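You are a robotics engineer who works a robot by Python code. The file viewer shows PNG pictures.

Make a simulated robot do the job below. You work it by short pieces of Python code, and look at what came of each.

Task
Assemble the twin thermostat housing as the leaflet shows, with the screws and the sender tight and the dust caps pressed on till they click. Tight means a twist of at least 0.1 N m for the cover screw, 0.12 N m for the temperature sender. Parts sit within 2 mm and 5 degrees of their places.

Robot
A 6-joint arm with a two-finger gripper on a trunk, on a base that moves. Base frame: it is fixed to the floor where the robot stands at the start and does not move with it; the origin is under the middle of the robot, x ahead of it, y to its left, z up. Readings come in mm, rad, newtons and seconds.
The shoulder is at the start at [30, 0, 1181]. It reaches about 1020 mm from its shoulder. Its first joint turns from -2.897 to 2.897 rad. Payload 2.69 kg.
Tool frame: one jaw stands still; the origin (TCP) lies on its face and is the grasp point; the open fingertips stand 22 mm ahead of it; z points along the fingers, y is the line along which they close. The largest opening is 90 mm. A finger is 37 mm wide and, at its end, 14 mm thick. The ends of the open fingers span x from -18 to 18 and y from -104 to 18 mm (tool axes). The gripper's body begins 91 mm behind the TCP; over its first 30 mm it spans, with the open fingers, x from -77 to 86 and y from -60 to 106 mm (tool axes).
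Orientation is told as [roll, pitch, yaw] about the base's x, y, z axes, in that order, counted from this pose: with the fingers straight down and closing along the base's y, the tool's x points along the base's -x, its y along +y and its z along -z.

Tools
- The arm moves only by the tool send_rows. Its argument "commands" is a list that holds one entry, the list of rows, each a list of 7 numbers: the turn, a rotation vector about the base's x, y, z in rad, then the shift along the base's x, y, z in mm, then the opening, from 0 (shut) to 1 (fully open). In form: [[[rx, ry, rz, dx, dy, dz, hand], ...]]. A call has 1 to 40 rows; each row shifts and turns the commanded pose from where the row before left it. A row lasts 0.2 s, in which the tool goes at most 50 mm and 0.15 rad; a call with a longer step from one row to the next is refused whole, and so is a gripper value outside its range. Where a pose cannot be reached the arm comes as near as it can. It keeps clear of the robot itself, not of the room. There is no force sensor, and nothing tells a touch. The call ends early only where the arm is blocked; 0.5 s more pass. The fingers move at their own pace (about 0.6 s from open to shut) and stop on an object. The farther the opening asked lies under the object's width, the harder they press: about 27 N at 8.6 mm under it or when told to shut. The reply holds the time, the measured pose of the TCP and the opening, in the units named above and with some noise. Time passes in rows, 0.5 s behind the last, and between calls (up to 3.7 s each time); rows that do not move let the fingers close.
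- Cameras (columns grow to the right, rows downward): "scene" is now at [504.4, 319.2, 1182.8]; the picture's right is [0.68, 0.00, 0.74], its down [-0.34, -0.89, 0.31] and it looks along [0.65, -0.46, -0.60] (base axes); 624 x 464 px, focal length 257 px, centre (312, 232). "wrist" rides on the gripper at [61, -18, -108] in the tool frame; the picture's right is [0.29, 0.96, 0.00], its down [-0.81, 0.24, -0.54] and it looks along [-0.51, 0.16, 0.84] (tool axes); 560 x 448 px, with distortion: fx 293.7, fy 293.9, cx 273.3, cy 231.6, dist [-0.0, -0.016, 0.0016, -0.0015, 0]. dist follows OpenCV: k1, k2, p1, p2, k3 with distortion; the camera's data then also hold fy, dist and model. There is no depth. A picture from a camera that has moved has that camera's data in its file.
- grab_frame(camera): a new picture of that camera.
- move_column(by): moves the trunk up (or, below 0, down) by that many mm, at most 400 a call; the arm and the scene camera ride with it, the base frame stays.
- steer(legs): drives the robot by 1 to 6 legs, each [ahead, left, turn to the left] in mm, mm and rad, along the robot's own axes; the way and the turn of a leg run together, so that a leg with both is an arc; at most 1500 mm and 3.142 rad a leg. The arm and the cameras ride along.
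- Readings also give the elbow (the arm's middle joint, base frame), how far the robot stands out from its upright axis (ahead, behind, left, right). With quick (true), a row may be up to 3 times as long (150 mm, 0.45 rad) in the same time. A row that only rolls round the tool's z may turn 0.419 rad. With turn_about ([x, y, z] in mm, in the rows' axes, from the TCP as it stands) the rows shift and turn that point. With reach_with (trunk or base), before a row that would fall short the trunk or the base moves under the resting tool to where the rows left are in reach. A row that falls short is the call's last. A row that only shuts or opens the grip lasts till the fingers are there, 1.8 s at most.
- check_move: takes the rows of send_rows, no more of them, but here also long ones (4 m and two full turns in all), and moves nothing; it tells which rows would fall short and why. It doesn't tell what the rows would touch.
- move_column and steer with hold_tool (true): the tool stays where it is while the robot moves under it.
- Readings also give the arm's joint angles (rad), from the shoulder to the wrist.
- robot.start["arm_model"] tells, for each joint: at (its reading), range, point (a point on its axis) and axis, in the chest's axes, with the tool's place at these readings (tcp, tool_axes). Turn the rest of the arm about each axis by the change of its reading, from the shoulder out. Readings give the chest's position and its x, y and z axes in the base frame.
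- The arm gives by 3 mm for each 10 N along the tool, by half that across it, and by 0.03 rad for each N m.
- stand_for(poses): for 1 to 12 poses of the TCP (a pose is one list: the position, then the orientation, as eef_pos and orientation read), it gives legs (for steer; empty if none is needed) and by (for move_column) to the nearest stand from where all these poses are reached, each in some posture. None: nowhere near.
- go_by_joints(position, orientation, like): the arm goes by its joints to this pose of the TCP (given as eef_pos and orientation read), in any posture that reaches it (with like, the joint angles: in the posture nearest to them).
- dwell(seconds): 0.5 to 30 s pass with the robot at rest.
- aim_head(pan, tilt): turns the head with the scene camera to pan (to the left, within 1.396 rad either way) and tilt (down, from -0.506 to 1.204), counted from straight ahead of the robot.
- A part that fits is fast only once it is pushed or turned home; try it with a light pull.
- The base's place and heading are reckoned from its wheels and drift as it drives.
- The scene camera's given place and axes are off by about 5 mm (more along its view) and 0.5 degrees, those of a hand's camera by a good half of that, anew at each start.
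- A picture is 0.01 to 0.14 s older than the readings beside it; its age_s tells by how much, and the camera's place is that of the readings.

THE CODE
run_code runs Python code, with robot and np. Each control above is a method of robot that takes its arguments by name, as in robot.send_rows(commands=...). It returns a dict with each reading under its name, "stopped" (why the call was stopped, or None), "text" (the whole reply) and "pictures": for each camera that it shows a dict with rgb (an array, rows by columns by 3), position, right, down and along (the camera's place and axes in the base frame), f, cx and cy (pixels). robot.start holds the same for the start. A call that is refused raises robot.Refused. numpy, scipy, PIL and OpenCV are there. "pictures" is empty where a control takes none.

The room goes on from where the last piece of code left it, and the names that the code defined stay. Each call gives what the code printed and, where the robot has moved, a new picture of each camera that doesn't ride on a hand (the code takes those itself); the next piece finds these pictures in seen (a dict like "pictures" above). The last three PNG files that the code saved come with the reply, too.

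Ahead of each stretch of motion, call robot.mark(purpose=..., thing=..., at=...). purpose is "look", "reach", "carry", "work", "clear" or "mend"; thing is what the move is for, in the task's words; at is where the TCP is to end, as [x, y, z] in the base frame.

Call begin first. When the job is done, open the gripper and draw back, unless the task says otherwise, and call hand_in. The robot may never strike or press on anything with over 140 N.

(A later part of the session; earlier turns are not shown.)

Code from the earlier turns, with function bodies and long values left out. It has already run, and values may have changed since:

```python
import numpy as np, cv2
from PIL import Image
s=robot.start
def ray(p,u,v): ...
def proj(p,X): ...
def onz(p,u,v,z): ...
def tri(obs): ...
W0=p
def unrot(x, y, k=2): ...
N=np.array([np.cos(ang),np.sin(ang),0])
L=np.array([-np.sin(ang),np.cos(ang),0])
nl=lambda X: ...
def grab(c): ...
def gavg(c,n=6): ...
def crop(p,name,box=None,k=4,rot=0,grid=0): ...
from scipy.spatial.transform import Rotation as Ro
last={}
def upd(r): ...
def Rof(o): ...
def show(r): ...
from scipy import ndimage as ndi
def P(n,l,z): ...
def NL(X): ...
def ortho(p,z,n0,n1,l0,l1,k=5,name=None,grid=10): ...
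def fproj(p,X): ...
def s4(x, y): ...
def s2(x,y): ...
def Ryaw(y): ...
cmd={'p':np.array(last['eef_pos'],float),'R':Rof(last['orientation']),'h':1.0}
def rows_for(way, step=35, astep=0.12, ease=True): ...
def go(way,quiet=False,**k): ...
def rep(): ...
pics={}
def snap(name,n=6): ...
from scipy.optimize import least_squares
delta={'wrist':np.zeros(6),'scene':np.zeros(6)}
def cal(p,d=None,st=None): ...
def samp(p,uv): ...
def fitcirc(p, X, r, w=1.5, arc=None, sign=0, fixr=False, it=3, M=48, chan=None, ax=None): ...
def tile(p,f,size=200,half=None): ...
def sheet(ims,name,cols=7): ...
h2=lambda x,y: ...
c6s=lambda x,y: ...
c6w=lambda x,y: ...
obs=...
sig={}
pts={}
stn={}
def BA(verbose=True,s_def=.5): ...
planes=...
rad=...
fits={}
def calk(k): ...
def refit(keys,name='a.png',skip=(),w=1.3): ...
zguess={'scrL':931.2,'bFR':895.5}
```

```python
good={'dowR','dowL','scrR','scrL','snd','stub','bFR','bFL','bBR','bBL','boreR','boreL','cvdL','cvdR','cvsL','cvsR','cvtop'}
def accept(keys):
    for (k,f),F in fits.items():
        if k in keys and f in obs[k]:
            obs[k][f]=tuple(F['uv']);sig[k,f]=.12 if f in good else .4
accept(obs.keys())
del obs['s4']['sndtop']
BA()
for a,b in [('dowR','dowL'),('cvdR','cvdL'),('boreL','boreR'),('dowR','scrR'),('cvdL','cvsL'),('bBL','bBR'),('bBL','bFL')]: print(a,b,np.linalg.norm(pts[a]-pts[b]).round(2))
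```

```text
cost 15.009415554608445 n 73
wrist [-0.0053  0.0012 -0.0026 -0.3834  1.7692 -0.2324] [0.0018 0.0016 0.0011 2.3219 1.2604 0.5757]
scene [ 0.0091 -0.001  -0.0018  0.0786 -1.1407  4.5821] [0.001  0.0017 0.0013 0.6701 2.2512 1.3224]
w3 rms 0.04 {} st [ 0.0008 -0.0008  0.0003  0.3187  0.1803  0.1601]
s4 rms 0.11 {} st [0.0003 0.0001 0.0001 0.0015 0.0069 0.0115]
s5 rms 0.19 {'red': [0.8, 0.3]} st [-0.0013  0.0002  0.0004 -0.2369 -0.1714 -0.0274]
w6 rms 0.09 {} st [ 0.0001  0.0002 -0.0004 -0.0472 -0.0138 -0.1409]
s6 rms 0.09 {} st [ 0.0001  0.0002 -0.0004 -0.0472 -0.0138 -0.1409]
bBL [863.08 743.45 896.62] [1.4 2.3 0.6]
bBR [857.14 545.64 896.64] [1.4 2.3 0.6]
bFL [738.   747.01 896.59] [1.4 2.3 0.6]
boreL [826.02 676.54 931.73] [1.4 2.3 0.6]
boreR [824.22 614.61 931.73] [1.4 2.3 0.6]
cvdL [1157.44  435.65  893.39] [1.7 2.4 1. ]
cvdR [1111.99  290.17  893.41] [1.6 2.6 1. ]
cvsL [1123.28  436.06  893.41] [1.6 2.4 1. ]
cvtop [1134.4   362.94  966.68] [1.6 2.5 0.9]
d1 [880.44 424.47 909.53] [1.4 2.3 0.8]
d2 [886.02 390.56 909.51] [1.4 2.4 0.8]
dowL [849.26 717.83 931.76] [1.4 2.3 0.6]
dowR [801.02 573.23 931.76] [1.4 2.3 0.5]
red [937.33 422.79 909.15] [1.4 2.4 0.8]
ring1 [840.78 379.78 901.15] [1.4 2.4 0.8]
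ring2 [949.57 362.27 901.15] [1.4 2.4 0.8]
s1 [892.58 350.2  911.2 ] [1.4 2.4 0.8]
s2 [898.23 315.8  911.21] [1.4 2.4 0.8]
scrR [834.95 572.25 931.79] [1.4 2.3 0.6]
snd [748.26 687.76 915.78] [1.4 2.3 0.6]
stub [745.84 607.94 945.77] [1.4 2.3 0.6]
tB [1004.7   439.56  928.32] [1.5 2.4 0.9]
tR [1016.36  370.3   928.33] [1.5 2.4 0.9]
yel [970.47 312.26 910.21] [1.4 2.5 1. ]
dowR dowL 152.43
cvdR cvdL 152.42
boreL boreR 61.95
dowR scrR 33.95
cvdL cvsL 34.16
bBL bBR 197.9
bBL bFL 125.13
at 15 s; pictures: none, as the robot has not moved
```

```python
def toolcam(p):
    q=cal(p);Rm=Rof(p['ori']);t=dict(q)
    t['position']=Rm.T@(q['position']-p['eef'])
    for k in['right','down','along']:t[k]=Rm.T@q[k]
    return t
TW=toolcam(pics['w6']);TS=toolcam(pics['s6'])
print(TW['position'],TW['along'],TS['position'])
big=dict(pics['w6']);big['rgb']=np.clip(pics['w6']['rgb'].astype(float)*1.8,0,255).astype(np.uint8)
crop(big,'a.png',(250,155,350,340),k=7,grid=10)
def ony(p,u,v,y):
    o,d=ray(p,u,v); return o+d*(y-o[1])/d[1]
for a in [(575,342),(592,520),(530,660),(531,455)]:print(ony(TW,*h2(*a),0))
for a in [(255,292),(178,298),(266,305),(168,308)]:print(onz(TS,*a,21))
```

```text
[  58.61652868  -18.53428142 -109.14448582] [-0.51611816  0.15716595  0.84197441] [-20.68646607  73.13258574 -65.39957324]
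[17.70138936  0.          7.24943566]
[ 16.91716105   0.         -51.42664912]
[-10.96530639   0.         -51.06121894]
[-15.94341387   0.          14.58825258]
[-15.33126484  10.38956826  21.        ]
[12.72417934 11.83460051 21.        ]
[-19.13554024   3.34330921  21.        ]
[16.9985277   7.86155675 21.        ]
at 15 s; pictures: a.png
```

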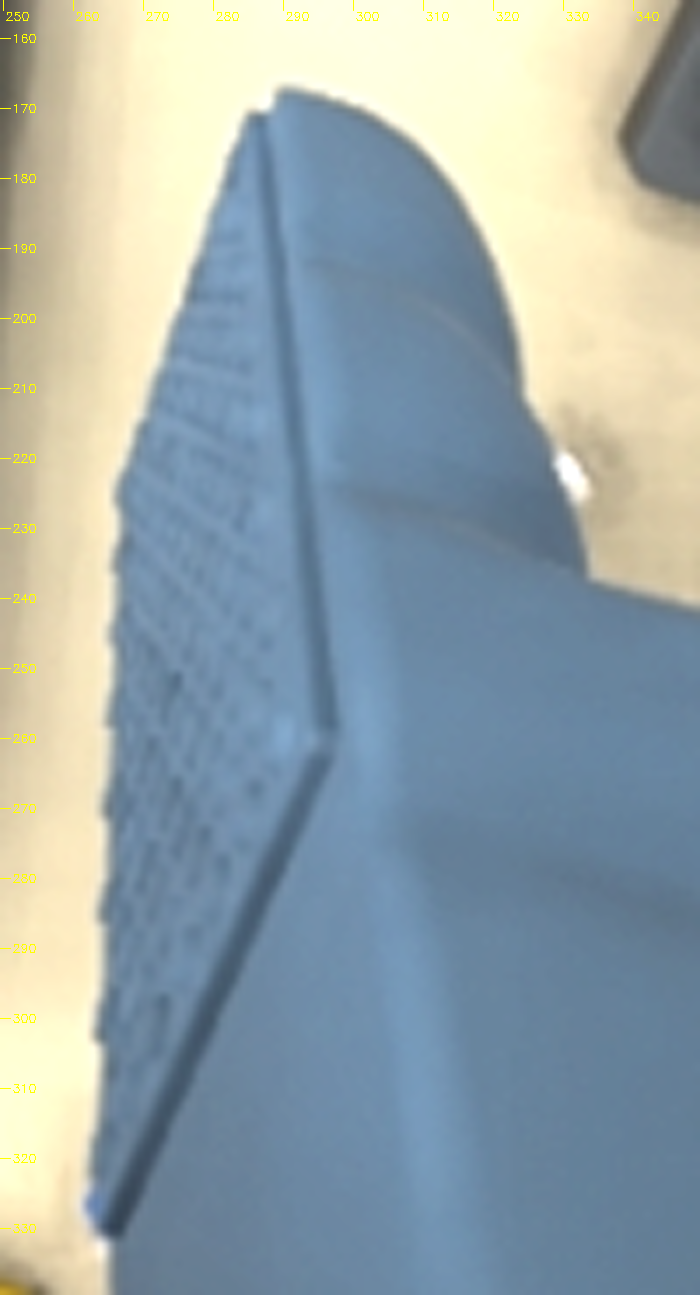

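```python
padpx=np.array([[285.1,170.7],[295.0,260.6],[262.4,328.9],[266.1,224.9]])
for cz in [-106,-109,-112]:
    def f(x):
        t=dict(TW);t['position']=np.array([x[0],x[1],cz])
        return (fproj(t,[[x[2],0,21.5],[x[3],0,x[4]],[-x[3],0,x[4]],[-x[2],0,21.5]])-padpx).ravel()
    so=least_squares(f,[60,-18,17,17,-40]);print(cz,so.x.round(2),so.fun.round(2))
big=dict(pics['s6']);big['rgb']=np.clip(pics['s6']['rgb'].astype(float)*1.8,0,255).astype(np.uint8)
crop(big,'a.png',(50,270,290,464),k=5,grid=10)
```

```text
-106 [ 60.14 -19.51  15.13  14.72 -43.53] [ 0.37 -0.06 -1.52 -0.53  1.06  0.64  0.78  0.04]
-109 [ 61.55 -19.97  15.48  15.07 -45.06] [ 0.37 -0.06 -1.52 -0.53  1.06  0.64  0.78  0.04]
-112 [ 62.97 -20.43  15.84  15.42 -46.59] [ 0.37 -0.06 -1.52 -0.53  1.06  0.64  0.78  0.04]
at 15 s; pictures: a.png
```

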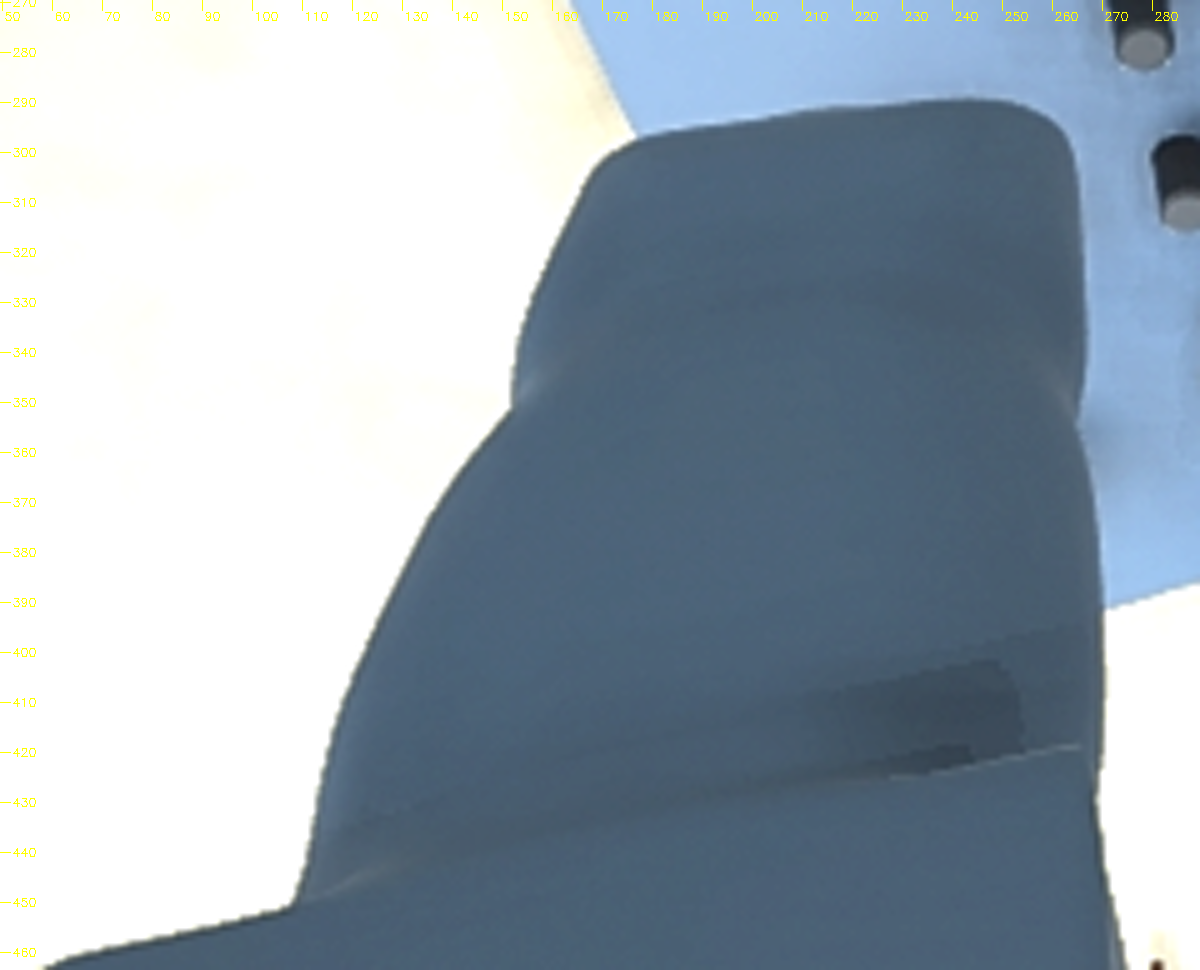

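```python
import inspect
camprior={'p':np.array([60.8,-19.75,-107.5]),'along':2.,'across':.3}
extra=[]
def BA(verbose=True,s_def=.5):
    names=sorted({f for o in obs.values() for f in o if sum(f in oo for oo in obs.values())>=2})
    for f in names:
        if f not in pts: pts[f]=tri([(cal(pics[k]),*o[f]) for k,o in obs.items() if f in o])[0]
    sts=sorted({k[1:] for k in obs})
    x0=np.r_[delta['wrist'],delta['scene'],np.concatenate([stn.get(k,np.zeros(6)) for k in sts]),np.concatenate([pts[f] for f in names])]
    ns=len(sts);pw=pics['w6'];Rw=Rof(pw['ori'])
    def un(x): return {'wrist':x[:6],'scene':x[6:12]},{k:x[12+6*i:18+6*i] for i,k in enumerate(sts)},{f:x[12+6*ns+3*i:15+6*ns+3*i] for i,f in enumerate(names)}
    def res(x,full=False):
        d,st,X=un(x);out=[];det={}
        for k,o in obs.items():
            fs=[f for f in o if f in X]
            if not fs: continue
            q=cal(pics[k],d[pics[k]['cam']],st[k[1:]])
            e=fproj(q,np.array([X[f] for f in fs]))-np.array([o[f] for f in fs])
            det[k]=dict(zip(fs,e));out.append((e/np.array([sig.get((k,f),s_def) for f in fs])[:,None]).ravel())
        for g in planes:
            zs=np.array([X[f][2] for f in g if f in X])
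            if len(zs): out.append((zs-zs.mean())/.1)
        out+= [d['wrist']/np.r_[[.005]*3,[3]*3],d['scene']/np.r_[[.009]*3,[5]*3]]+[st[k]/np.r_[[.001]*3,[.2]*3]/stw.get(k,1) for k in sts]
        c=Rw.T@(cal(pw,d['wrist'])['position']-pw['eef'])-camprior['p'];u=camprior['p']-[0,0,21.5];u=u/np.linalg.norm(u)
        out+=[[c@u/camprior['along']],(c-(c@u)*u)/camprior['across']]
        return det if full else np.concatenate(out)
    sol=least_squares(res,x0,x_scale='jac',loss='soft_l1',f_scale=2)
    d,st,X=un(sol.x);delta.update(d);stn.update(st);pts.update(X)
    cov=np.linalg.inv(sol.jac.T@sol.jac);sd=np.sqrt(np.diag(cov))
    if verbose:
        print('cost',sol.cost,'n',len(sol.fun)-len(x0));print('wrist',d['wrist'].round(4),sd[:6].round(4));print('scene',d['scene'].round(4),sd[6:12].round(4))
        print('cam in tool',toolcam(pw)['position'].round(2))
        det=res(sol.x,True)
        for k in det: print(k,'rms',np.sqrt(np.mean(np.square(list(det[k].values())))).round(2),{f:e.round(1).tolist() for f,e in det[k].items() if np.abs(e).max()>.8},'st',stn[k[1:]].round(4))
        if verbose>0.5:
            print('; '.join(f"{f} {NL(X[f]).round(2)}" for f in names))
stw={'3':4}
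BA()
def depth(k,f,r,zs,**kw):
    q=calk(k);out=[]
    for z in zs:
        X=pts[f].copy();X[2]=z
        th=np.linspace(0,2*np.pi,90);D=np.cos(th)[:,None]*N+np.sin(th)[:,None]*L
        c1=samp(q,fproj(q,X+D*(r+.3)));c2=samp(q,fproj(q,X+D*(r-.3)))
        out.append(np.linalg.norm(c1-c2,axis=1).mean())
    return dict(zip(np.round(pts[f][2]-np.array(zs),1).tolist(),np.round(out,1).tolist()))
def overlay(k,circs,name=None,size=450,half=None,gain=1):
    q=calk(k) if isinstance(k,str) else k
    c=fproj(q,circs[0][0])[0];th=np.linspace(0,2*np.pi,50);D=np.cos(th)[:,None]*N+np.sin(th)[:,None]*L
    Cs=[fproj(q,X+r*D) for X,r in circs];h=half or max(np.abs(C-c).max() for C in Cs)*1.3;kk=size/2/h
    A=np.array([[kk,0,size/2-kk*c[0]],[0,kk,size/2-kk*c[1]]])
    im=cv2.warpAffine(np.clip(q['rgb']*float(gain),0,255).astype(np.uint8),A,(size,size),flags=cv2.INTER_CUBIC)
    cols=[(0,255,0),(255,0,0),(0,128,255),(255,255,0),(255,0,255),(0,255,255)]
    for i,C in enumerate(Cs):
        for x in C: cv2.circle(im,tuple(np.round(A@[*x,1]).astype(int)),1,cols[i%6],-1)
    return im
dz=lambda z:np.array([0,0,z])
sheet([overlay('s6',[(pts['dowR']-dz(d),5) for d in(0,6,9,12)],gain=2),overlay('s4',[(pts['dowL']-dz(d),5) for d in(0,6,9,12)],gain=2),overlay('w3',[(pts['dowR']-dz(d),5) for d in(0,6,9,12)],gain=2),
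overlay('s4',[(pts['boreL'],24),(pts['boreL']-dz(4),24),(pts['boreL']-dz(4),17)]),overlay('s6',[(pts['d1']-dz(d),4.75) for d in(0,12,14)],gain=2),overlay('s4',[(pts['ring1']-dz(d),23.7) for d in(0,5,7)])],'a.png',3)
```

```text
cost 16.85490297366392 n 77
wrist [-0.0054 -0.0021 -0.0008 -1.1932 -0.4783 -0.7617] [0.002  0.0018 0.0013 0.3014 0.3506 0.5227]
scene [ 0.0082 -0.002  -0.0009 -1.1682  0.3408  5.7067] [0.001  0.0018 0.0013 0.377  0.4928 0.4677]
cam in tool [  60.47  -19.94 -108.39]
w3 rms 0.04 {} st [ 0.0037 -0.0004  0.0022  1.0392  0.0208  0.2083]
s4 rms 0.11 {} st [-0.0002  0.0002 -0.0002 -0.1898  0.1205  0.2208]
s5 rms 0.19 {'red': [0.8, 0.3]} st [-0.0003 -0.0004  0.0004  0.0998 -0.0768 -0.1807]
w6 rms 0.1 {} st [ 0.0003 -0.0001 -0.0004  0.0202 -0.0415 -0.0418]
s6 rms 0.12 {} st [ 0.0003 -0.0001 -0.0004  0.0202 -0.0415 -0.0418]
bBL [862.18 741.63 895.7 ]; bBR [855.94 543.76 895.7 ]; bFL [737.02 745.42 895.71]; boreL [825.   674.77 930.84]; boreR [823.09 612.83 930.82]; cvdL [1158.    432.6   891.56]; cvdR [1112.07  286.22  891.59]; cvsL [1123.6   433.1   891.58]; cvtop [1134.59  359.59  965.39]; d1 [879.05 422.3  908.46]; d2 [884.56 388.29 908.44]; dowL [848.3  716.03 930.88]; dowR [799.78 571.53 930.89]; red [936.14 420.43 907.96]; ring1 [839.16 377.64 899.94]; ring2 [948.3  359.66 899.93]; s1 [891.07 347.73 910.05]; s2 [896.66 313.16 910.05]; scrR [833.75 570.48 930.88]; snd [747.2  686.13 914.98]; stub [744.67 606.27 944.93]; tB [1003.93  437.08  927.08]; tR [1015.53  367.47  927.09]; yel [969.31 309.23 908.85]
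at 15 s; pictures: a.png
```

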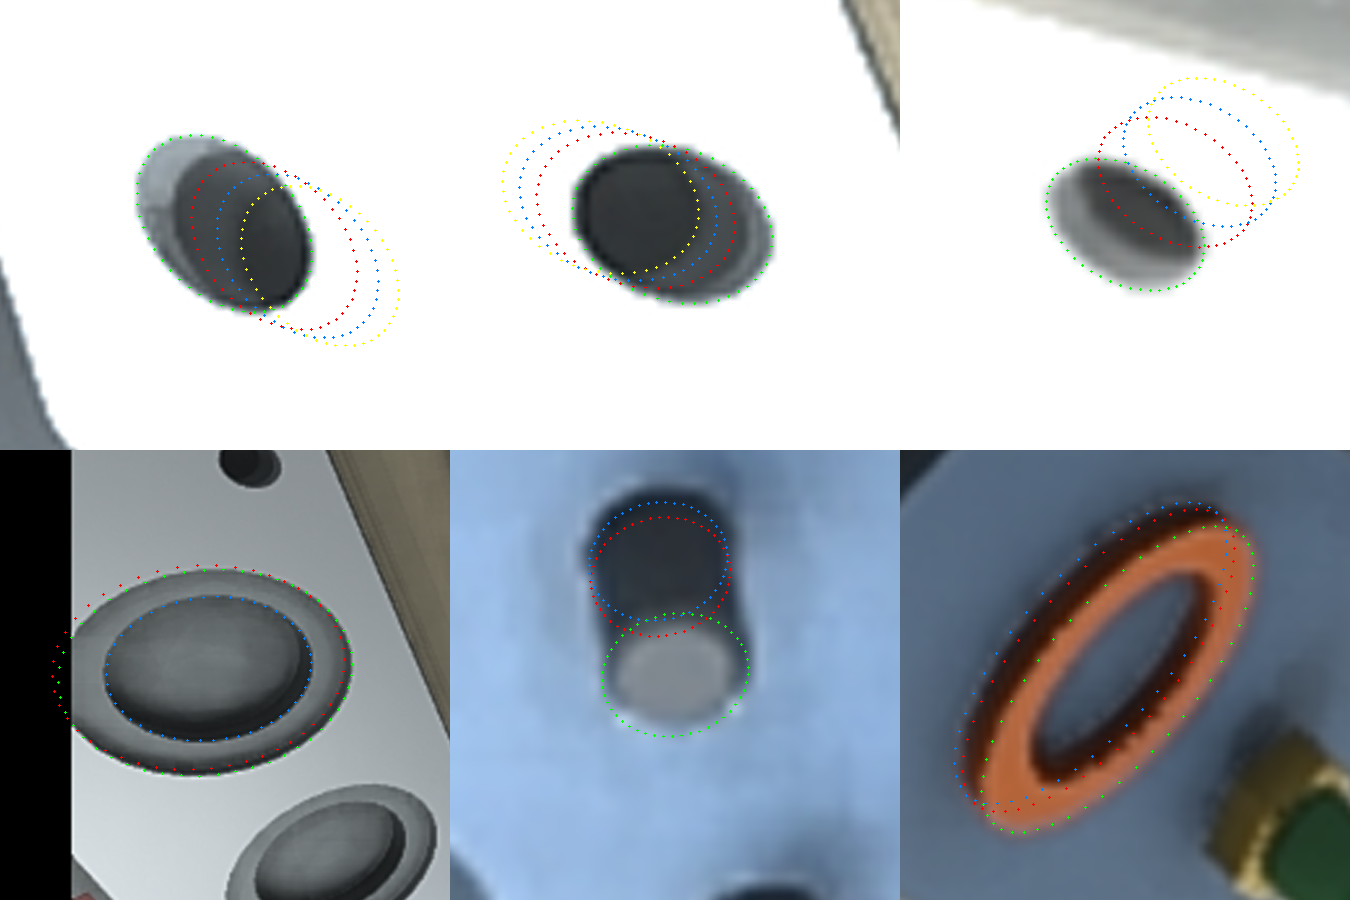

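```python
robot.mark(purpose='reach',thing='dowel pin',at=list(P(879,428.5,925)))
go([(P(879,429,948),None,19/90)],step=25)
snap('7')
crop(pics['w7'],'a.png',k=2)
```

```text
t 16.4 nl [879.1 427.5 948.9] err [ 0.1 -1.5  0.9] rot err [ 0.0028 -0.0009 -0.0012] w 18.4 q [0.127, 0.541, 0.0, 2.152, 0.009, 0.447, -0.145] chest z 1180.9 None
at 16 s; pictures: scene, a.png
```

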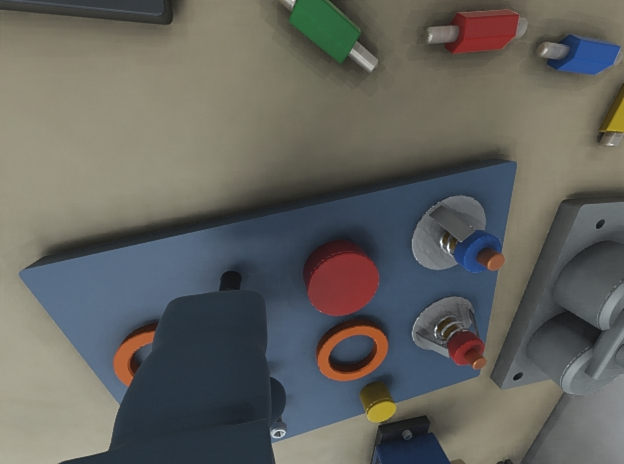

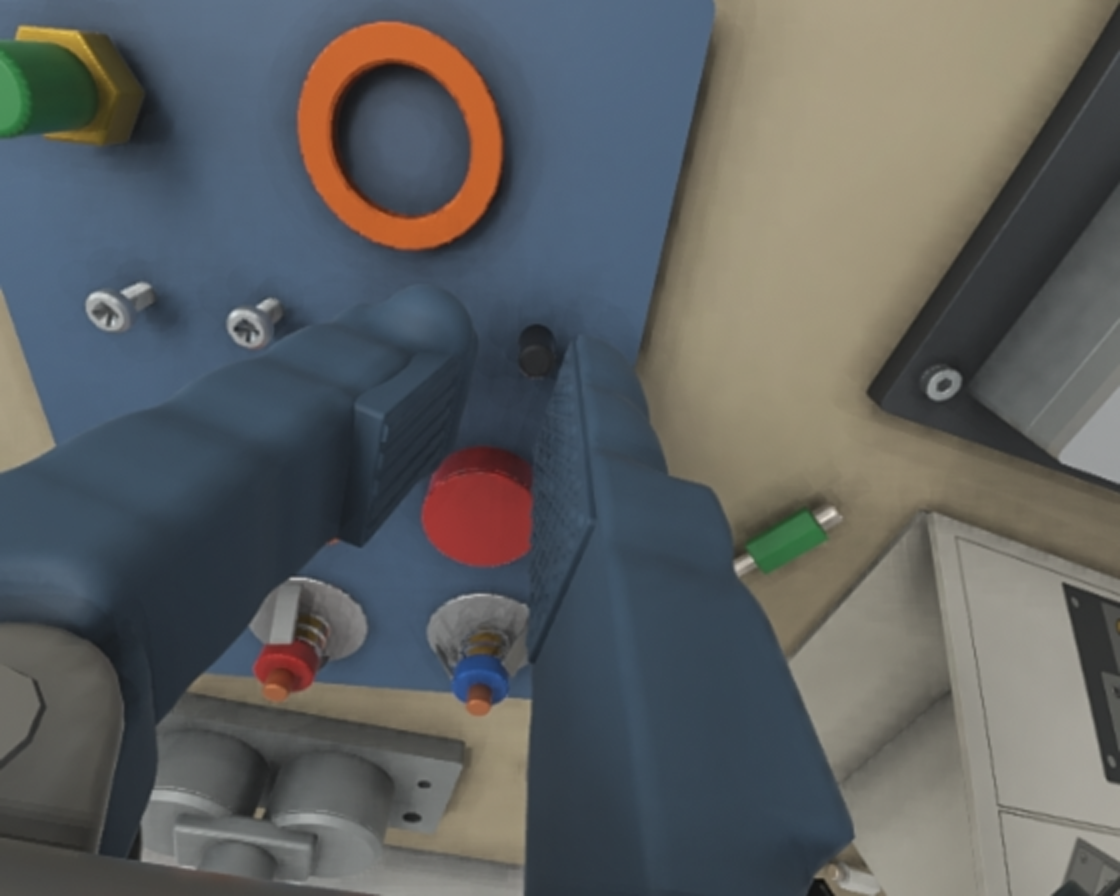

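```python
def bright(p,g=1.8):
    b=dict(p);b['rgb']=np.clip(p['rgb'].astype(float)*g,0,255).astype(np.uint8);return b
crop(bright(pics['w7']),'a.png',(140,130,330,290),k=7,grid=10)
crop(bright(pics['w3']),'b.png',(0,80,100,330),k=5,grid=10)
crop(bright(pics['s7']),'c.png',(200,250,320,450),k=5,grid=10)
TW=toolcam(pics['w6'])
def onx(p,u,v,x):
    o,d=ray(p,u,v); return o+d*(x-o[0])/d[0]
print(fproj(TW,[[15,-18,22],[-15,-18,22],[15,-18,0],[-15,-18,0],[15,-32,22],[15,-90,22],[-15,-90,22]]))
```

```text
[[249.06129986 158.54650367]
 [234.55333879 213.7413707 ]
 [245.06960081 177.05783058]
 [228.9574273  237.93443837]
 [218.70118849 149.7425142 ]
 [ 82.28771316 110.68491927]
 [ 84.89747234 175.28587914]]
at 16 s; pictures: a.png, b.png, c.png
```

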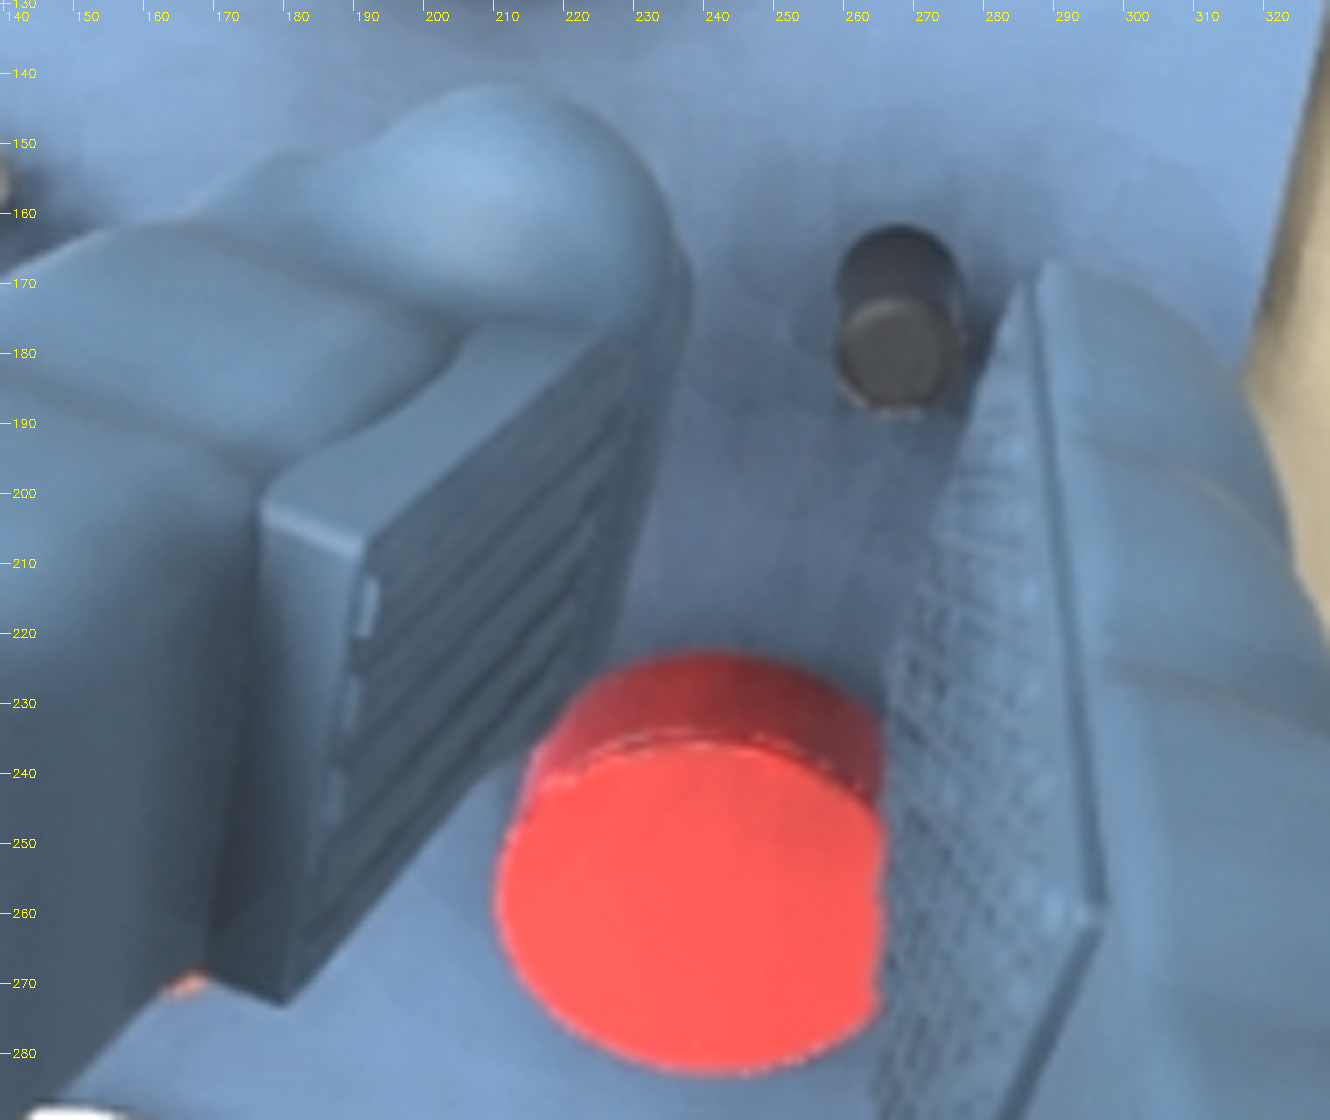

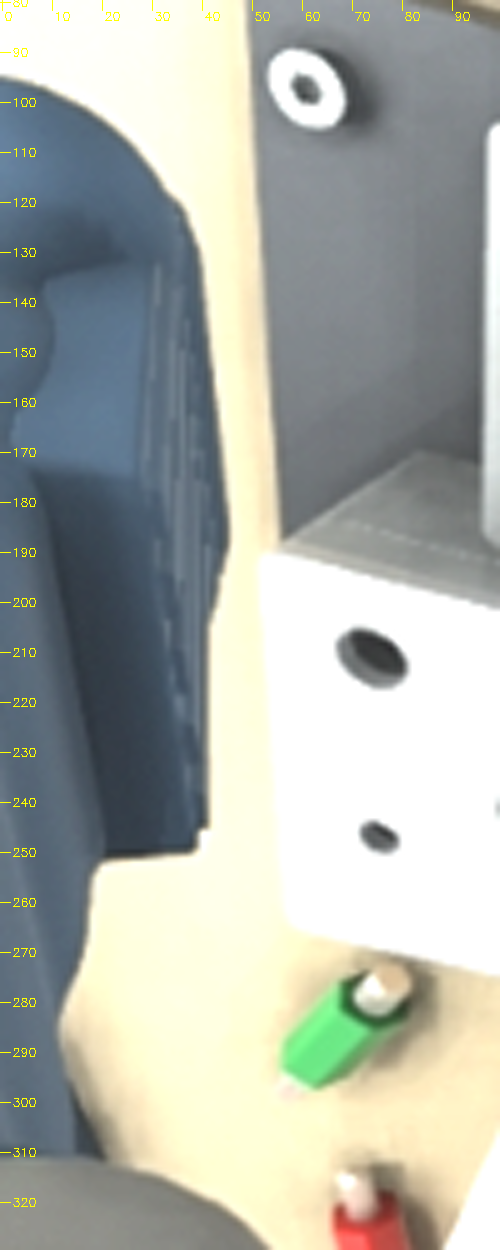

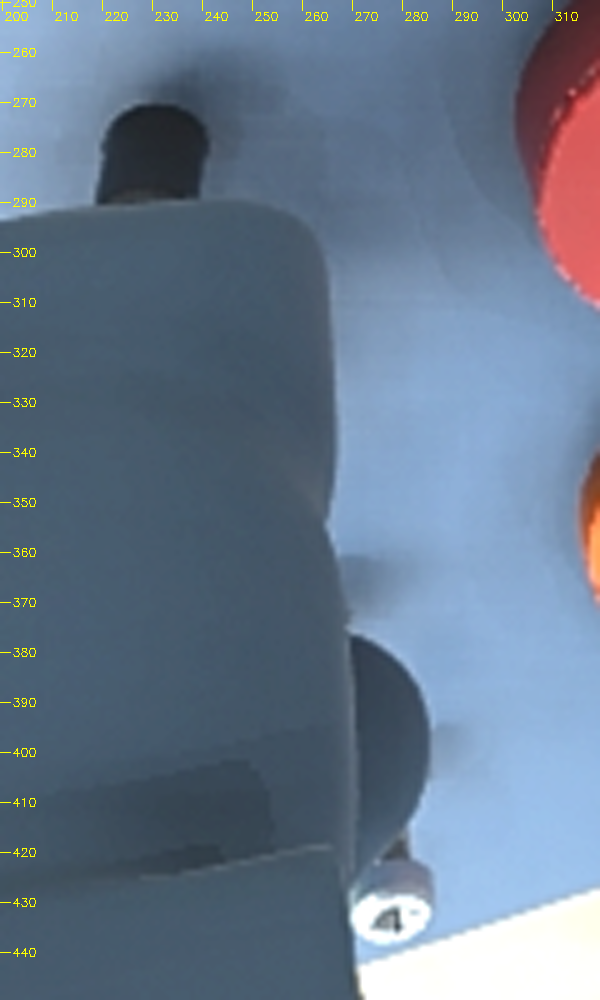

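```python
def sym(a,b,T=None):
    T=T or TW
    f=lambda x:(fproj(T,[[x[0],x[1],x[2]],[-x[0],x[1],x[2]]])-np.array([a,b])).ravel()
    so=least_squares(f,[15,-30,0]);return so.x.round(1),so.fun.round(1)
for a,b in [((191,208),(180,273)),((238.5,168),(227.5,222)),((27,174),(38.5,250)),((38,124),(45,188))]:
    print(sym(a,b),[ (onx(TW,*a,x).round(1),onx(TW,*b,-x).round(1)) for x in (12,15)])
# pivot disc
def predict(k,fs):
    q=calk(k);obs.setdefault(k,{})
    for f in fs: obs[k][f]=tuple(fproj(q,pts[f])[0])
rad.update(d1=(4.6,0),d2=(4.6,0),red=(18.9,0),yel=(10.8,0),ring1=(23.7,-1),ring2=(23.7,-1),tB=(4.5,-1),tR=(4.5,-1))
predict('w7',['ring1','d1','s1','s2','red','tB','tR','bBR','cvdL','cvsL']);predict('s7',['red','ring2','yel','tB','tR','cvsL','cvdR'])
refit(['w7','s7'],'a.png')
```

```text
(array([ 13.3, -31.7, -30.1]), array([ 0.,  0., -0., -0.])) [(array([ 12. , -32.1, -27.9]), array([-12. , -31.5, -31.5])), (array([ 15. , -31.3, -32.9]), array([-15. , -32. , -28.3]))]
(array([ 13.7, -21. ,  10.6]), array([ 1.1,  0.3, -1.2, -0.3])) [(array([ 12. , -21.5,  14.9]), array([-12. , -20.4,   7.9])), (array([ 15. , -21.4,   7.3]), array([-15. , -20.4,  12.7]))]
(array([ 13.2, -75.2, -33.8]), array([-0.1,  0. ,  0.1, -0. ])) [(array([ 12. , -76.6, -31.9]), array([-12. , -74.3, -35.1])), (array([ 15. , -73.1, -36.6]), array([-15. , -76.6, -32.1]))]
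(array([ 13.1, -94.4,   0.8]), array([-0.2,  0. ,  0.2, -0. ])) [(array([ 12. , -96.1,   3.4]), array([-12. , -93.4,  -0.8])), (array([ 15. , -91.4,  -3.5]), array([-15. , -96.4,   3.6]))]
at 16 s; pictures: a.png
```

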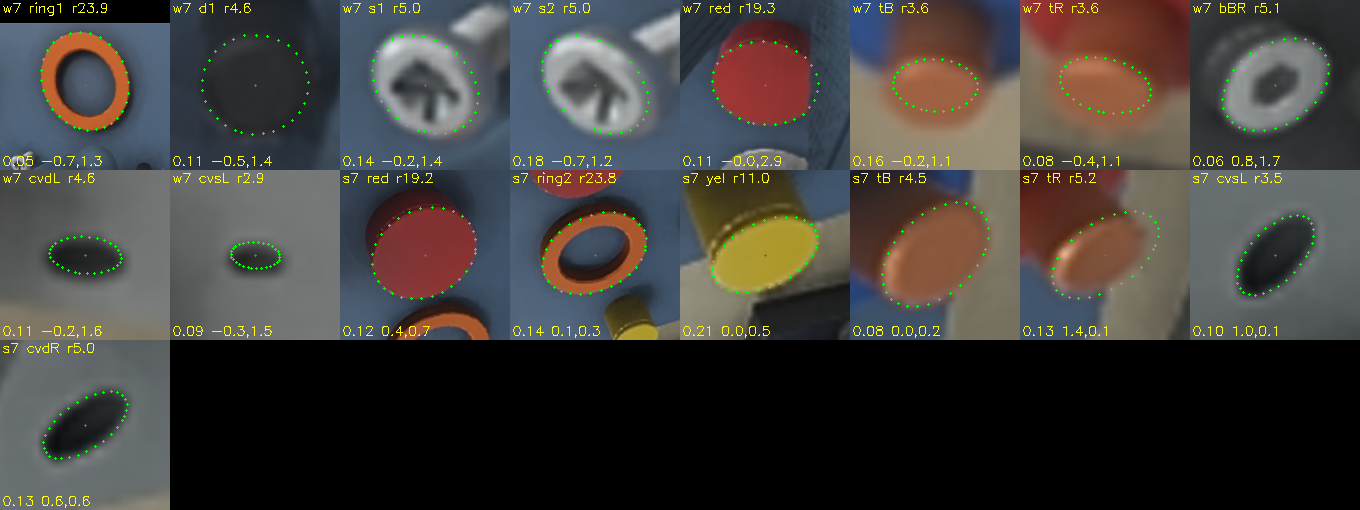

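```python
accept(['w7','s7']);refit(['w7','s7'],'a.png');accept(['w7','s7'])
del obs['s7']['tR']
BA()
TW=toolcam(pics['w6']);TS=toolcam(pics['s7'])
cw=lambda x,y:(140+x/7-.43,130+y/7-.43)
cs=lambda x,y:(200+x/5-.4,250+y/5-.4)
ew=[cw(*a) for a in [(400,122),(450,94),(500,84),(550,92),(600,120),(640,162),(668,215)]]
es=[cs(*a) for a in [(352,634),(385,648),(412,682),(428,725),(428,770),(415,812)]]
def f(x):
    out=[]
    for T,E,sg in[(TW,ew,1),(TS,es,-1)]:
        for e in E:
            o,d=ray(T,*e);c=np.array([sg*x[0],x[1],x[2]])-o;out.append(np.linalg.norm(c-(c@d)*d)-x[3])
    return out
so=least_squares(f,[8,-30,10,10]);print(so.x.round(1),so.fun.round(1))
for a,b in [((191,208),(180,273)),((238.5,168),(227.5,222)),((27,174),(38.5,250)),((38,124),(45,188))]: print(sym(a,b))
```

```text
cost 66.27665163012848 n 109
wrist [-0.0054 -0.0038 -0.0029 -1.0899 -0.7701 -0.2779] [0.0018 0.0014 0.0012 0.2932 0.2968 0.4926]
scene [ 0.0084 -0.0015 -0.0014 -1.1712  1.0513  5.9612] [0.0009 0.0016 0.0013 0.3483 0.4239 0.4383]
cam in tool [  60.49  -19.84 -107.82]
w3 rms 0.04 {} st [ 0.0053 -0.0002  0.0012  1.0069 -0.4635  0.7924]
s4 rms 0.09 {} st [-0.0002  0.0001 -0.0001 -0.097   0.1281  0.1619]
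s5 rms 0.3 {'red': [1.1, 0.8]} st [-0.0008 -0.0004  0.0003  0.0438 -0.1036 -0.1809]
w6 rms 0.21 {} st [ 0.0014 -0.0002 -0.0007  0.1485 -0.0536  0.26  ]
s6 rms 0.24 {'tB': [-0.9, -0.1]} st [ 0.0014 -0.0002 -0.0007  0.1485 -0.0536  0.26  ]
w7 rms 0.36 {'red': [0.0, -1.1], 'cvsL': [0.0, -0.9]} st [-0.0006  0.0004  0.0006 -0.1517  0.0599 -0.3153]
s7 rms 0.21 {} st [-0.0006  0.0004  0.0006 -0.1517  0.0599 -0.3153]
bBL [862.06 740.91 896.06]; bBR [856.07 543.22 896.08]; bFL [737.06 744.63 896.06]; boreL [824.98 674.09 931.09]; boreR [823.14 612.13 931.01]; cvdL [1156.91  432.72  892.71]; cvdR [1111.11  286.8   892.64]; cvsL [1122.48  433.09  892.62]; cvtop [1133.37  360.02  966.24]; d1 [879.18 421.96 909.01]; d2 [884.64 388.18 909.  ]; dowL [848.24 715.32 931.11]; dowR [799.86 570.91 931.16]; red [935.89 420.49 909.22]; ring1 [839.48 377.42 900.47]; ring2 [948.14 359.64 900.48]; s1 [891.13 347.98 910.9 ]; s2 [896.9  313.26 910.9 ]; scrR [833.81 569.88 931.13]; snd [747.24 685.43 915.28]; stub [744.75 605.67 945.19]; tB [1003.15  436.89  927.6 ]; tR [1015.26  367.54  927.61]; yel [969.03 309.49 909.53]
[ 13.9 -31.9   5.1   8.9] [ 0.1  0.2  0.4  0.4  0.3  0.3  0.5 -0.5 -0.4 -0.5 -0.3 -0.3 -0.3]
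(array([ 13.3, -31.8, -29.7]), array([ 0.1,  0. , -0.1, -0. ]))
(array([ 13.7, -21.1,  11. ]), array([ 1.1,  0.3, -1.3, -0.3]))
(array([ 13.2, -75.2, -33.5]), array([-0.1,  0. ,  0.1, -0. ]))
(array([ 13.1, -94.4,   1. ]), array([-0.2,  0. ,  0.2, -0. ]))
at 16 s; pictures: a.png
```

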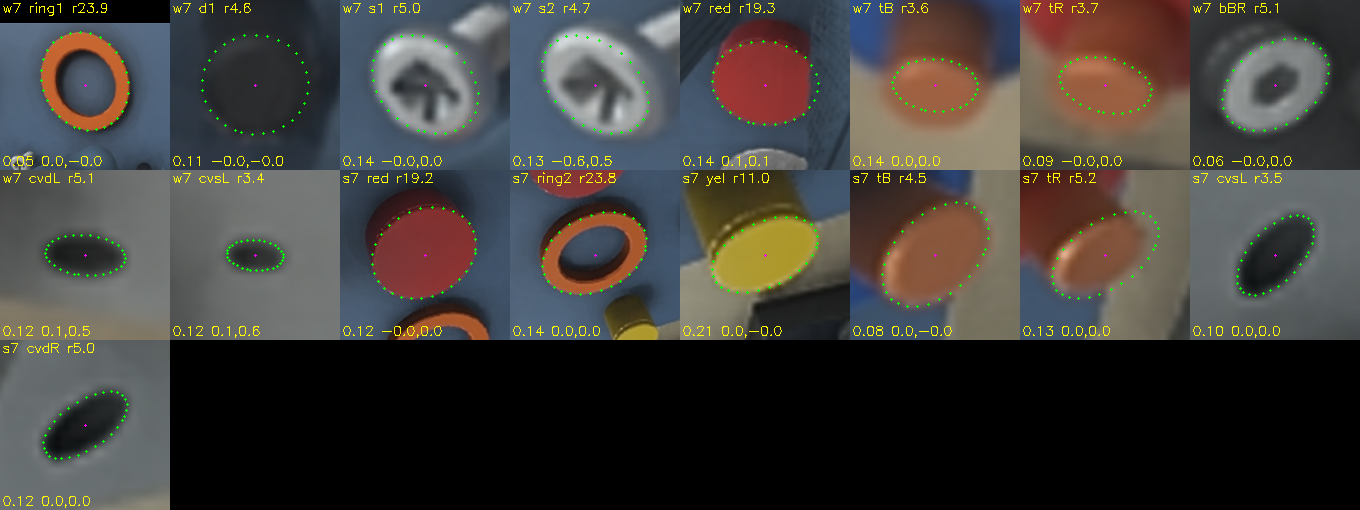

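```python
for k in ['w3','w5','w6','w7','s5','s6','s7']:
    p=pics[k];Rm=Rof(p['ori']);print(k,(Rm.T@(p['position']-p['eef'])).round(2),(Rm.T@p['along']).round(4),(Rm.T@p['right']).round(4),p.get('head'))
def shift(a,b,box):
    x0,y0,x1,y1=box
    g=lambda p:cv2.cvtColor(p['rgb'][y0:y1,x0:x1],cv2.COLOR_RGB2GRAY).astype(np.float32)
    return cv2.findTransformECC(g(a),g(b),np.eye(2,3,dtype=np.float32),cv2.MOTION_TRANSLATION,(3,100,1e-6),None,1)[1][:,2]
for k in ['w3','w5','w7']: print(k,shift(pics['w6'],pics[k],(272,215,318,300)),shift(pics['w6'],pics[k],(5,330,45,420)))
for k in ['s5','s7']: print(k,shift(pics['s6'],pics[k],(180,380,262,450)))
refit(['w6','s6'],'a.png')
```

```text
w3 [  61.76  -19.89 -107.58] [-0.5142  0.1535  0.8438] [0.2885 0.9575 0.0017] None
w5 [  59.72  -18.76 -108.28] [-0.5135  0.1557  0.8439] [ 0.2891  0.9573 -0.0006] [-0.202, 0.422]
w6 [  60.04  -18.56 -108.  ] [-0.5121  0.1547  0.8448] [ 0.2885  0.9575 -0.0004] [-0.202, 0.422]
w7 [  59.62  -19.08 -108.56] [-0.5122  0.157   0.8444] [ 0.2887  0.9574 -0.003 ] [-0.202, 0.422]
s5 [-19.39  73.49 -69.41] [-0.1851 -0.41    0.8931] [-0.9792  0.0003 -0.2027] [-0.202, 0.422]
s6 [-19.67  73.98 -69.93] [-0.1833 -0.411   0.893 ] [-0.9795 -0.0003 -0.2011] [-0.202, 0.422]
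s7 [-19.38  73.78 -69.28] [-0.1835 -0.4091  0.8939] [-0.9796  0.0002 -0.2011] [-0.202, 0.422]
w3 [-0.02180943  0.00909826] [0.08060491 0.8658621 ]
w5 [-0.02352935  0.0227504 ] [-0.05790013  0.79732853]
w7 [ 0.07754293 -0.08852579] [ 0.06842941 -0.01288375]
s5 [-0.0252335  -0.15254588]
s7 [0.09493972 0.00840671]
at 16 s; pictures: a.png
```

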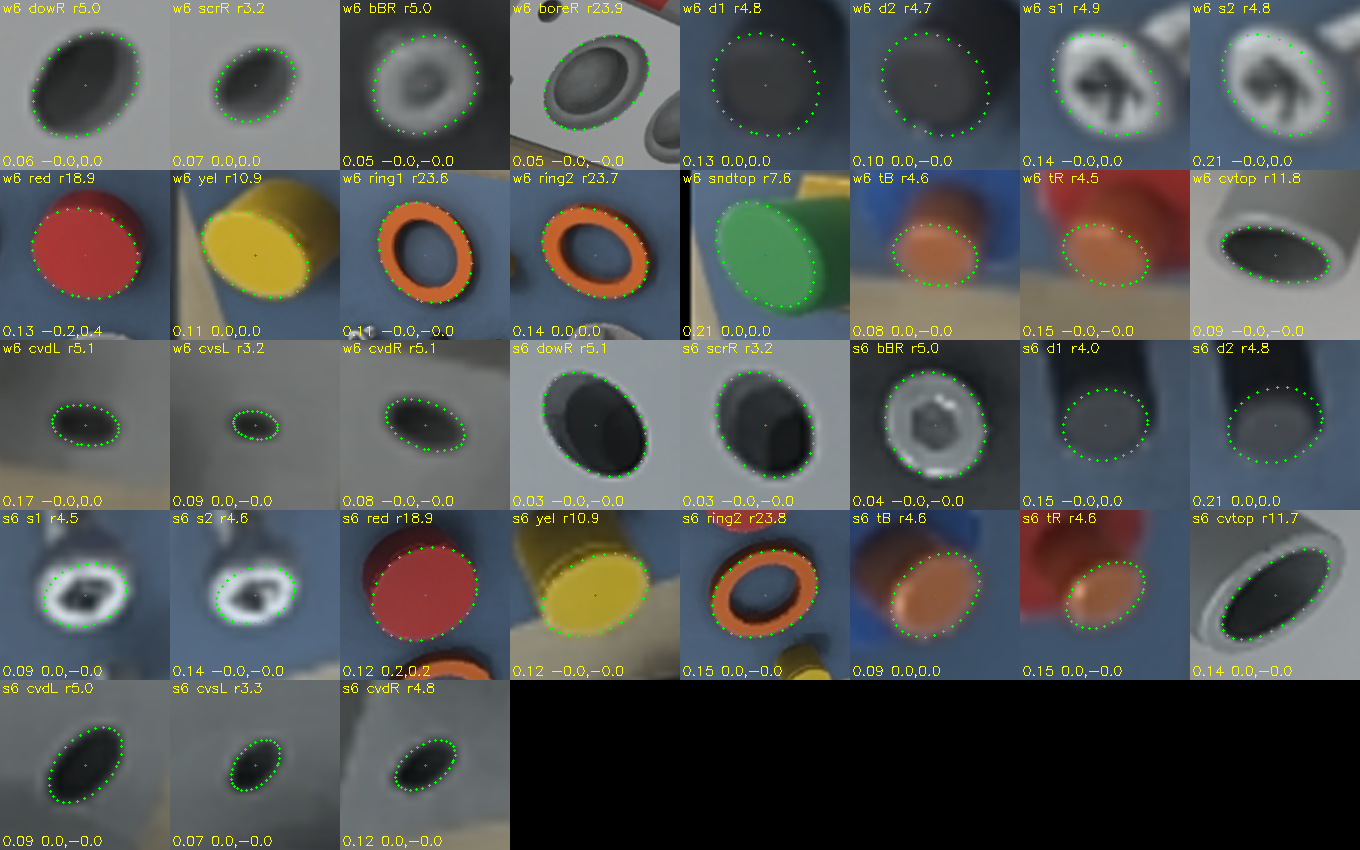

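```python
def CM(p): return np.stack([p['right'],p['down'],p['along']],1)
ref=None
for k in '567':
    w_,s_=pics['w'+k],pics['s'+k]
    Rr=CM(w_).T@CM(s_);t=CM(w_).T@(s_['position']-w_['position'])
    ref=Rr if ref is None else ref
    print(k,t.round(2),Ro.from_matrix(Rr@ref.T).as_rotvec().round(4))
for p_,e in [(W0,s)]:
    Rm=Rof(e['orientation']);print((Rm.T@(p_['position']-e['eef_pos'])).round(2),(Rm.T@p_['along']).round(4))
r=robot.grab_frame(camera='wrist');print(r['text'],r['taken'])
print(last)
```

```text
5 [65.41 65.53 87.79] [-0. -0. -0.]
6 [65.59 66.65 87.3 ] [-0.0001 -0.0003  0.    ]
7 [65.98 65.35 88.21] [ 0.0004 -0.0005 -0.0009]
[  59.23  -19.65 -107.72] [-0.5129  0.1539  0.8445]
taken 
{'stopped': None, 'text': "time: 16.4\neef_pos: [968.9, 129.5, 948.9]\norientation: [0.003, 0.0, -0.321]\nwidth: 18.4\njoint angles: [0.127, 0.541, 0.0, 2.152, 0.009, 0.447, -0.145]\nelbow: [789.5, 218.8, 1510.2]\njoints allow a turn about the tool's z of: [3.142, -2.793]\ntrunk travel left (down, up): [-250.0, 290.0]\nrobot x, y, heading: [542.5, 331.2, -0.333]\nstands out: [532.0, 270.0, 270.0, 270.0]\nchest position: [545.9, 332.8, 1180.9]\nchest axes: [[0.9461, -0.3238, -0.0029], [0.3238, 0.9461, 0.0003], [0.0026, -0.0013, 1.0]]\nhead pan, tilt: [-0.202, 0.422]", 'time': 16.4, 'eef_pos': [968.9, 129.5, 948.9], 'orientation': [0.003, 0.0, -0.321], 'width': 18.4, 'joint angles': [0.127, 0.541, 0.0, 2.152, 0.009, 0.447, -0.145], 'elbow': [789.5, 218.8, 1510.2], "joints allow a turn about the tool's z of": [3.142, -2.793], 'trunk travel left (down, up)': [-250.0, 290.0], 'robot x, y, heading': [542.5, 331.2, -0.333], 'stands out': [532.0, 270.0, 270.0, 270.0], 'chest position': [545.9, 332.8, 1180.9], 'chest axes': [[0.9461, -0.3238, -0.0029], [0.3238, 0.9461, 0.0003],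 [0.0026, -0.0013, 1.0]], 'head pan, tilt': [-0.202, 0.422]}
at 16 s; pictures: none, as the robot has not moved
```

```python
def Tm(Rm,t): T=np.eye(4);T[:3,:3]=Rm;T[:3,3]=t;return T
def Tv(v): return Tm(Ro.from_rotvec(v[:3]).as_matrix(),v[3:6])
def Tgiven(p):
    U,_,Vt=np.linalg.svd(CM(p));return Tm(U@Vt,p['position'])
def Teef(p): return Tm(Rof(p['ori']),p['eef'])
def Tmean(Ts): return Tm(Ro.from_matrix([T[:3,:3] for T in Ts]).mean().as_matrix(),np.mean([T[:3,3] for T in Ts],0))
inv=np.linalg.inv
pics['s4']['eef']=pics['s5']['eef'];pics['s4']['ori']=pics['s5']['ori'];pics['s4']['head']=[-1.0,0.6]
def mid(p): return 'w' if p['cam']=='wrist' else 's%.1f,%.1f'%tuple(p['head'])
nom={}
def setnom(m):
    nom[m]=Tmean([inv(Teef(p))@Tgiven(p) for k,p in pics.items() if mid(p)==m and k!='w3'])
for m in {mid(p) for p in pics.values()}: setnom(m)
md={m:delta['wrist' if m=='w' else 'scene'].copy() for m in nom}
SM='s-0.2,0.4'
def sid(k): return {'4':'5'}.get(k[1:],k[1:])
fus={}
def fuse(st):
    ps=[p for k,p in pics.items() if sid(k)==st]
    Ts=[Tgiven(p)@inv(nom[mid(p)]) for p in ps if mid(p) in('w',SM)]
    if st!='3': Ts+=[Teef(ps[0])]*2
    fus[st]=Tmean(Ts)
for st in {sid(k) for k in pics}: fuse(st)
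stn={}
def Ttool(st,v=None):
    v=stn.get(st,np.zeros(6)) if v is None else v
    T=fus[st].copy();T[:3,:3]=Ro.from_rotvec(v[:3]).as_matrix()@T[:3,:3];T[:3,3]+=v[3:];return T
def withT(p,T):
    q=dict(p);q.update(position=T[:3,3],right=T[:3,0],down=T[:3,1],along=T[:3,2]);return q
def calk(k,d=None,v=None):
    p=pics[k];m=mid(p);return withT(p,Ttool(sid(k),v)@nom[m]@Tv(md[m] if d is None else d))
def tcam(k): p=pics[k];m=mid(p);return withT(p,nom[m]@Tv(md[m]))
def snap(name,n=6):
    for c in ['wrist','scene']:
        p=gavg(c,n);p['cam']=c;p['eef']=np.array(last['eef_pos']);p['ori']=np.array(last['orientation']);p['head']=last['head pan, tilt'];p['w']=last['width'];p['q']=last['joint angles'];p['cmd']=dict(cmd)
        pics[c[0]+name]=p
        if mid(p) not in nom: setnom(mid(p));md[mid(p)]=md[SM].copy()
    fuse(name)
stw={'3':5}
def BA(verbose=1,s_def=.5):
    names=sorted({f for o in obs.values() for f in o if sum(f in oo for oo in obs.values())>=2})
    for f in names:
        if f not in pts: pts[f]=tri([(calk(k),*o[f]) for k,o in obs.items() if f in o])[0]
    sts=sorted({sid(k) for k in obs});ms=sorted(md);nm=len(ms);ns=len(sts)
    x0=np.r_[np.concatenate([md[m] for m in ms]),np.concatenate([stn.get(k,np.zeros(6)) for k in sts]),np.concatenate([pts[f] for f in names])]
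    def un(x): return {m:x[6*i:6*i+6] for i,m in enumerate(ms)},{k:x[6*nm+6*i:6*nm+6*i+6] for i,k in enumerate(sts)},{f:x[6*nm+6*ns+3*i:6*nm+6*ns+3*i+3] for i,f in enumerate(names)}
    def res(x,full=False):
        d,st,X=un(x);out=[];det={}
        for k,o in obs.items():
            fs=[f for f in o if f in X]
            if not fs: continue
            q=calk(k,d[mid(pics[k])],st[sid(k)])
            e=fproj(q,np.array([X[f] for f in fs]))-np.array([o[f] for f in fs])
            det[k]=dict(zip(fs,e));out.append((e/np.array([sig.get((k,f),s_def) for f in fs])[:,None]).ravel())
        for g in planes:
            zs=np.array([X[f][2] for f in g if f in X])
            if len(zs): out.append((zs-zs.mean())/.1)
        out+= [d['w']/np.r_[[.005]*3,[3]*3],d[SM]/np.r_[[.009]*3,[5]*3]]+[st[k]/np.r_[[.0008]*3,[.2]*3]/stw.get(k,1) for k in sts]
        out+=[(d[m]-d[SM])/np.r_[[.002]*3,[.6]*3] for m in ms if m not in('w',SM)]
        c=(nom['w']@Tv(d['w']))[:3,3]-camprior['p'];u=camprior['p']-[0,0,21.5];u=u/np.linalg.norm(u)
        out+=[[c@u/camprior['along']],(c-(c@u)*u)/camprior['across']]
        return det if full else np.concatenate(out)
    sol=least_squares(res,x0,x_scale='jac',loss='soft_l1',f_scale=2,max_nfev=30)
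    d,st,X=un(sol.x);md.update(d);stn.update(st);pts.update(X)
    cov=np.linalg.inv(sol.jac.T@sol.jac);sd=np.sqrt(np.diag(cov))
    if verbose:
        print('cost',sol.cost,'n',len(sol.fun)-len(x0))
        for i,m in enumerate(ms):print(m,d[m].round(4),sd[6*i:6*i+6].round(4),'in tool',(nom[m]@Tv(d[m]))[:3,3].round(2))
        det=res(sol.x,True)
        for k in det: print(k,'rms',np.sqrt(np.mean(np.square(list(det[k].values())))).round(2),{f:e.round(1).tolist() for f,e in det[k].items() if np.abs(e).max()>.7},'st',stn[sid(k)].round(4))
        if verbose>0.5: print('; '.join(f"{f} {NL(X[f]).round(2)}" for f in names))
def accept(keys):
    for (k,f),F in fits.items():
        if k in keys and f in obs[k]:
            obs[k][f]=tuple(F['uv']);sig[k,f]=.12 if f in good else (.25 if f[:4]=='ring' else .5)
obs['w5']=dict(obs['w3']);refit(['w5'],'a.png');accept(obs.keys())
for k,f in [('s5','red'),('w7','tB'),('w7','tR')]: obs[k].pop(f)
BA()
```

```text
cost 337.1471948309583 n 121
s-0.2,0.4 [ 0.0033  0.0016 -0.0006 -0.9198  0.6014  7.1932] [0.0012 0.0021 0.0014 0.4714 0.8287 0.7963] in tool [-19.85  70.25 -63.17]
s-1.0,0.6 [ 0.0048  0.0024 -0.0023 -1.5219  0.5135  6.2383] [0.0013 0.0023 0.002  0.6032 0.8632 0.7721] in tool [ -80.16   53.05 -109.74]
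w [-0.0062 -0.0072 -0.0053 -1.7297 -1.305   0.5906] [0.0021 0.0016 0.0011 0.7282 0.417  0.8614] in tool [  60.05  -20.68 -107.08]
w3 rms 0.09 {} st [ 0.0023  0.001   0.001   1.2772  0.1754 -0.0313]
s4 rms 0.12 {} st [-0.0006  0.0006  0.0009 -0.1092 -0.1587 -1.1705]
s5 rms 0.22 {'bBL': [-0.9, -0.1]} st [-0.0006  0.0006  0.0009 -0.1092 -0.1587 -1.1705]
w6 rms 0.15 {} st [ 0.0001 -0.0006 -0.0005  0.0176  0.0186  0.7572]
s6 rms 0.13 {} st [ 0.0001 -0.0006 -0.0005  0.0176  0.0186  0.7572]
w7 rms 0.16 {} st [ 0.0004 -0.0006  0.0003  0.08   -0.4575  0.0545]
s7 rms 0.09 {} st [ 0.0004 -0.0006  0.0003  0.08   -0.4575  0.0545]
w5 rms 0.09 {} st [-0.0006  0.0006  0.0009 -0.1092 -0.1587 -1.1705]
bBL [863.87 739.58 891.57]; bBR [857.01 542.07 894.32]; bFL [737.93 743.65 893.15]; bFR [735.47 538.92 884.15]; boreL [825.77 673.22 929.57]; boreR [823.98 611.16 929.7 ]; cvdL [1157.68  431.43  893.4 ]; cvdR [1112.91  284.88  893.5 ]; cvsL [1123.38  431.81  893.39]; cvtop [1134.87  358.63  966.88]; d1 [880.04 420.52 908.36]; d2 [885.75 386.51 908.36]; dowL [849.01 714.46 929.49]; dowR [800.72 569.79 929.91]; red [937.09 419.13 909.17]; ring1 [840.27 376.02 900.45]; ring2 [949.46 358.   900.46]; s1 [891.89 346.59 910.8 ]; s2 [897.73 311.8  910.8 ]; scrR [834.67 568.78 930.04]; snd [747.99 684.43 913.37]; stub [745.45 604.78 943.83]; tB [1004.39  435.7   927.75]; tR [1016.59  365.96  927.77]; yel [970.35 307.73 909.82]
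at 16 s; pictures: a.png
```

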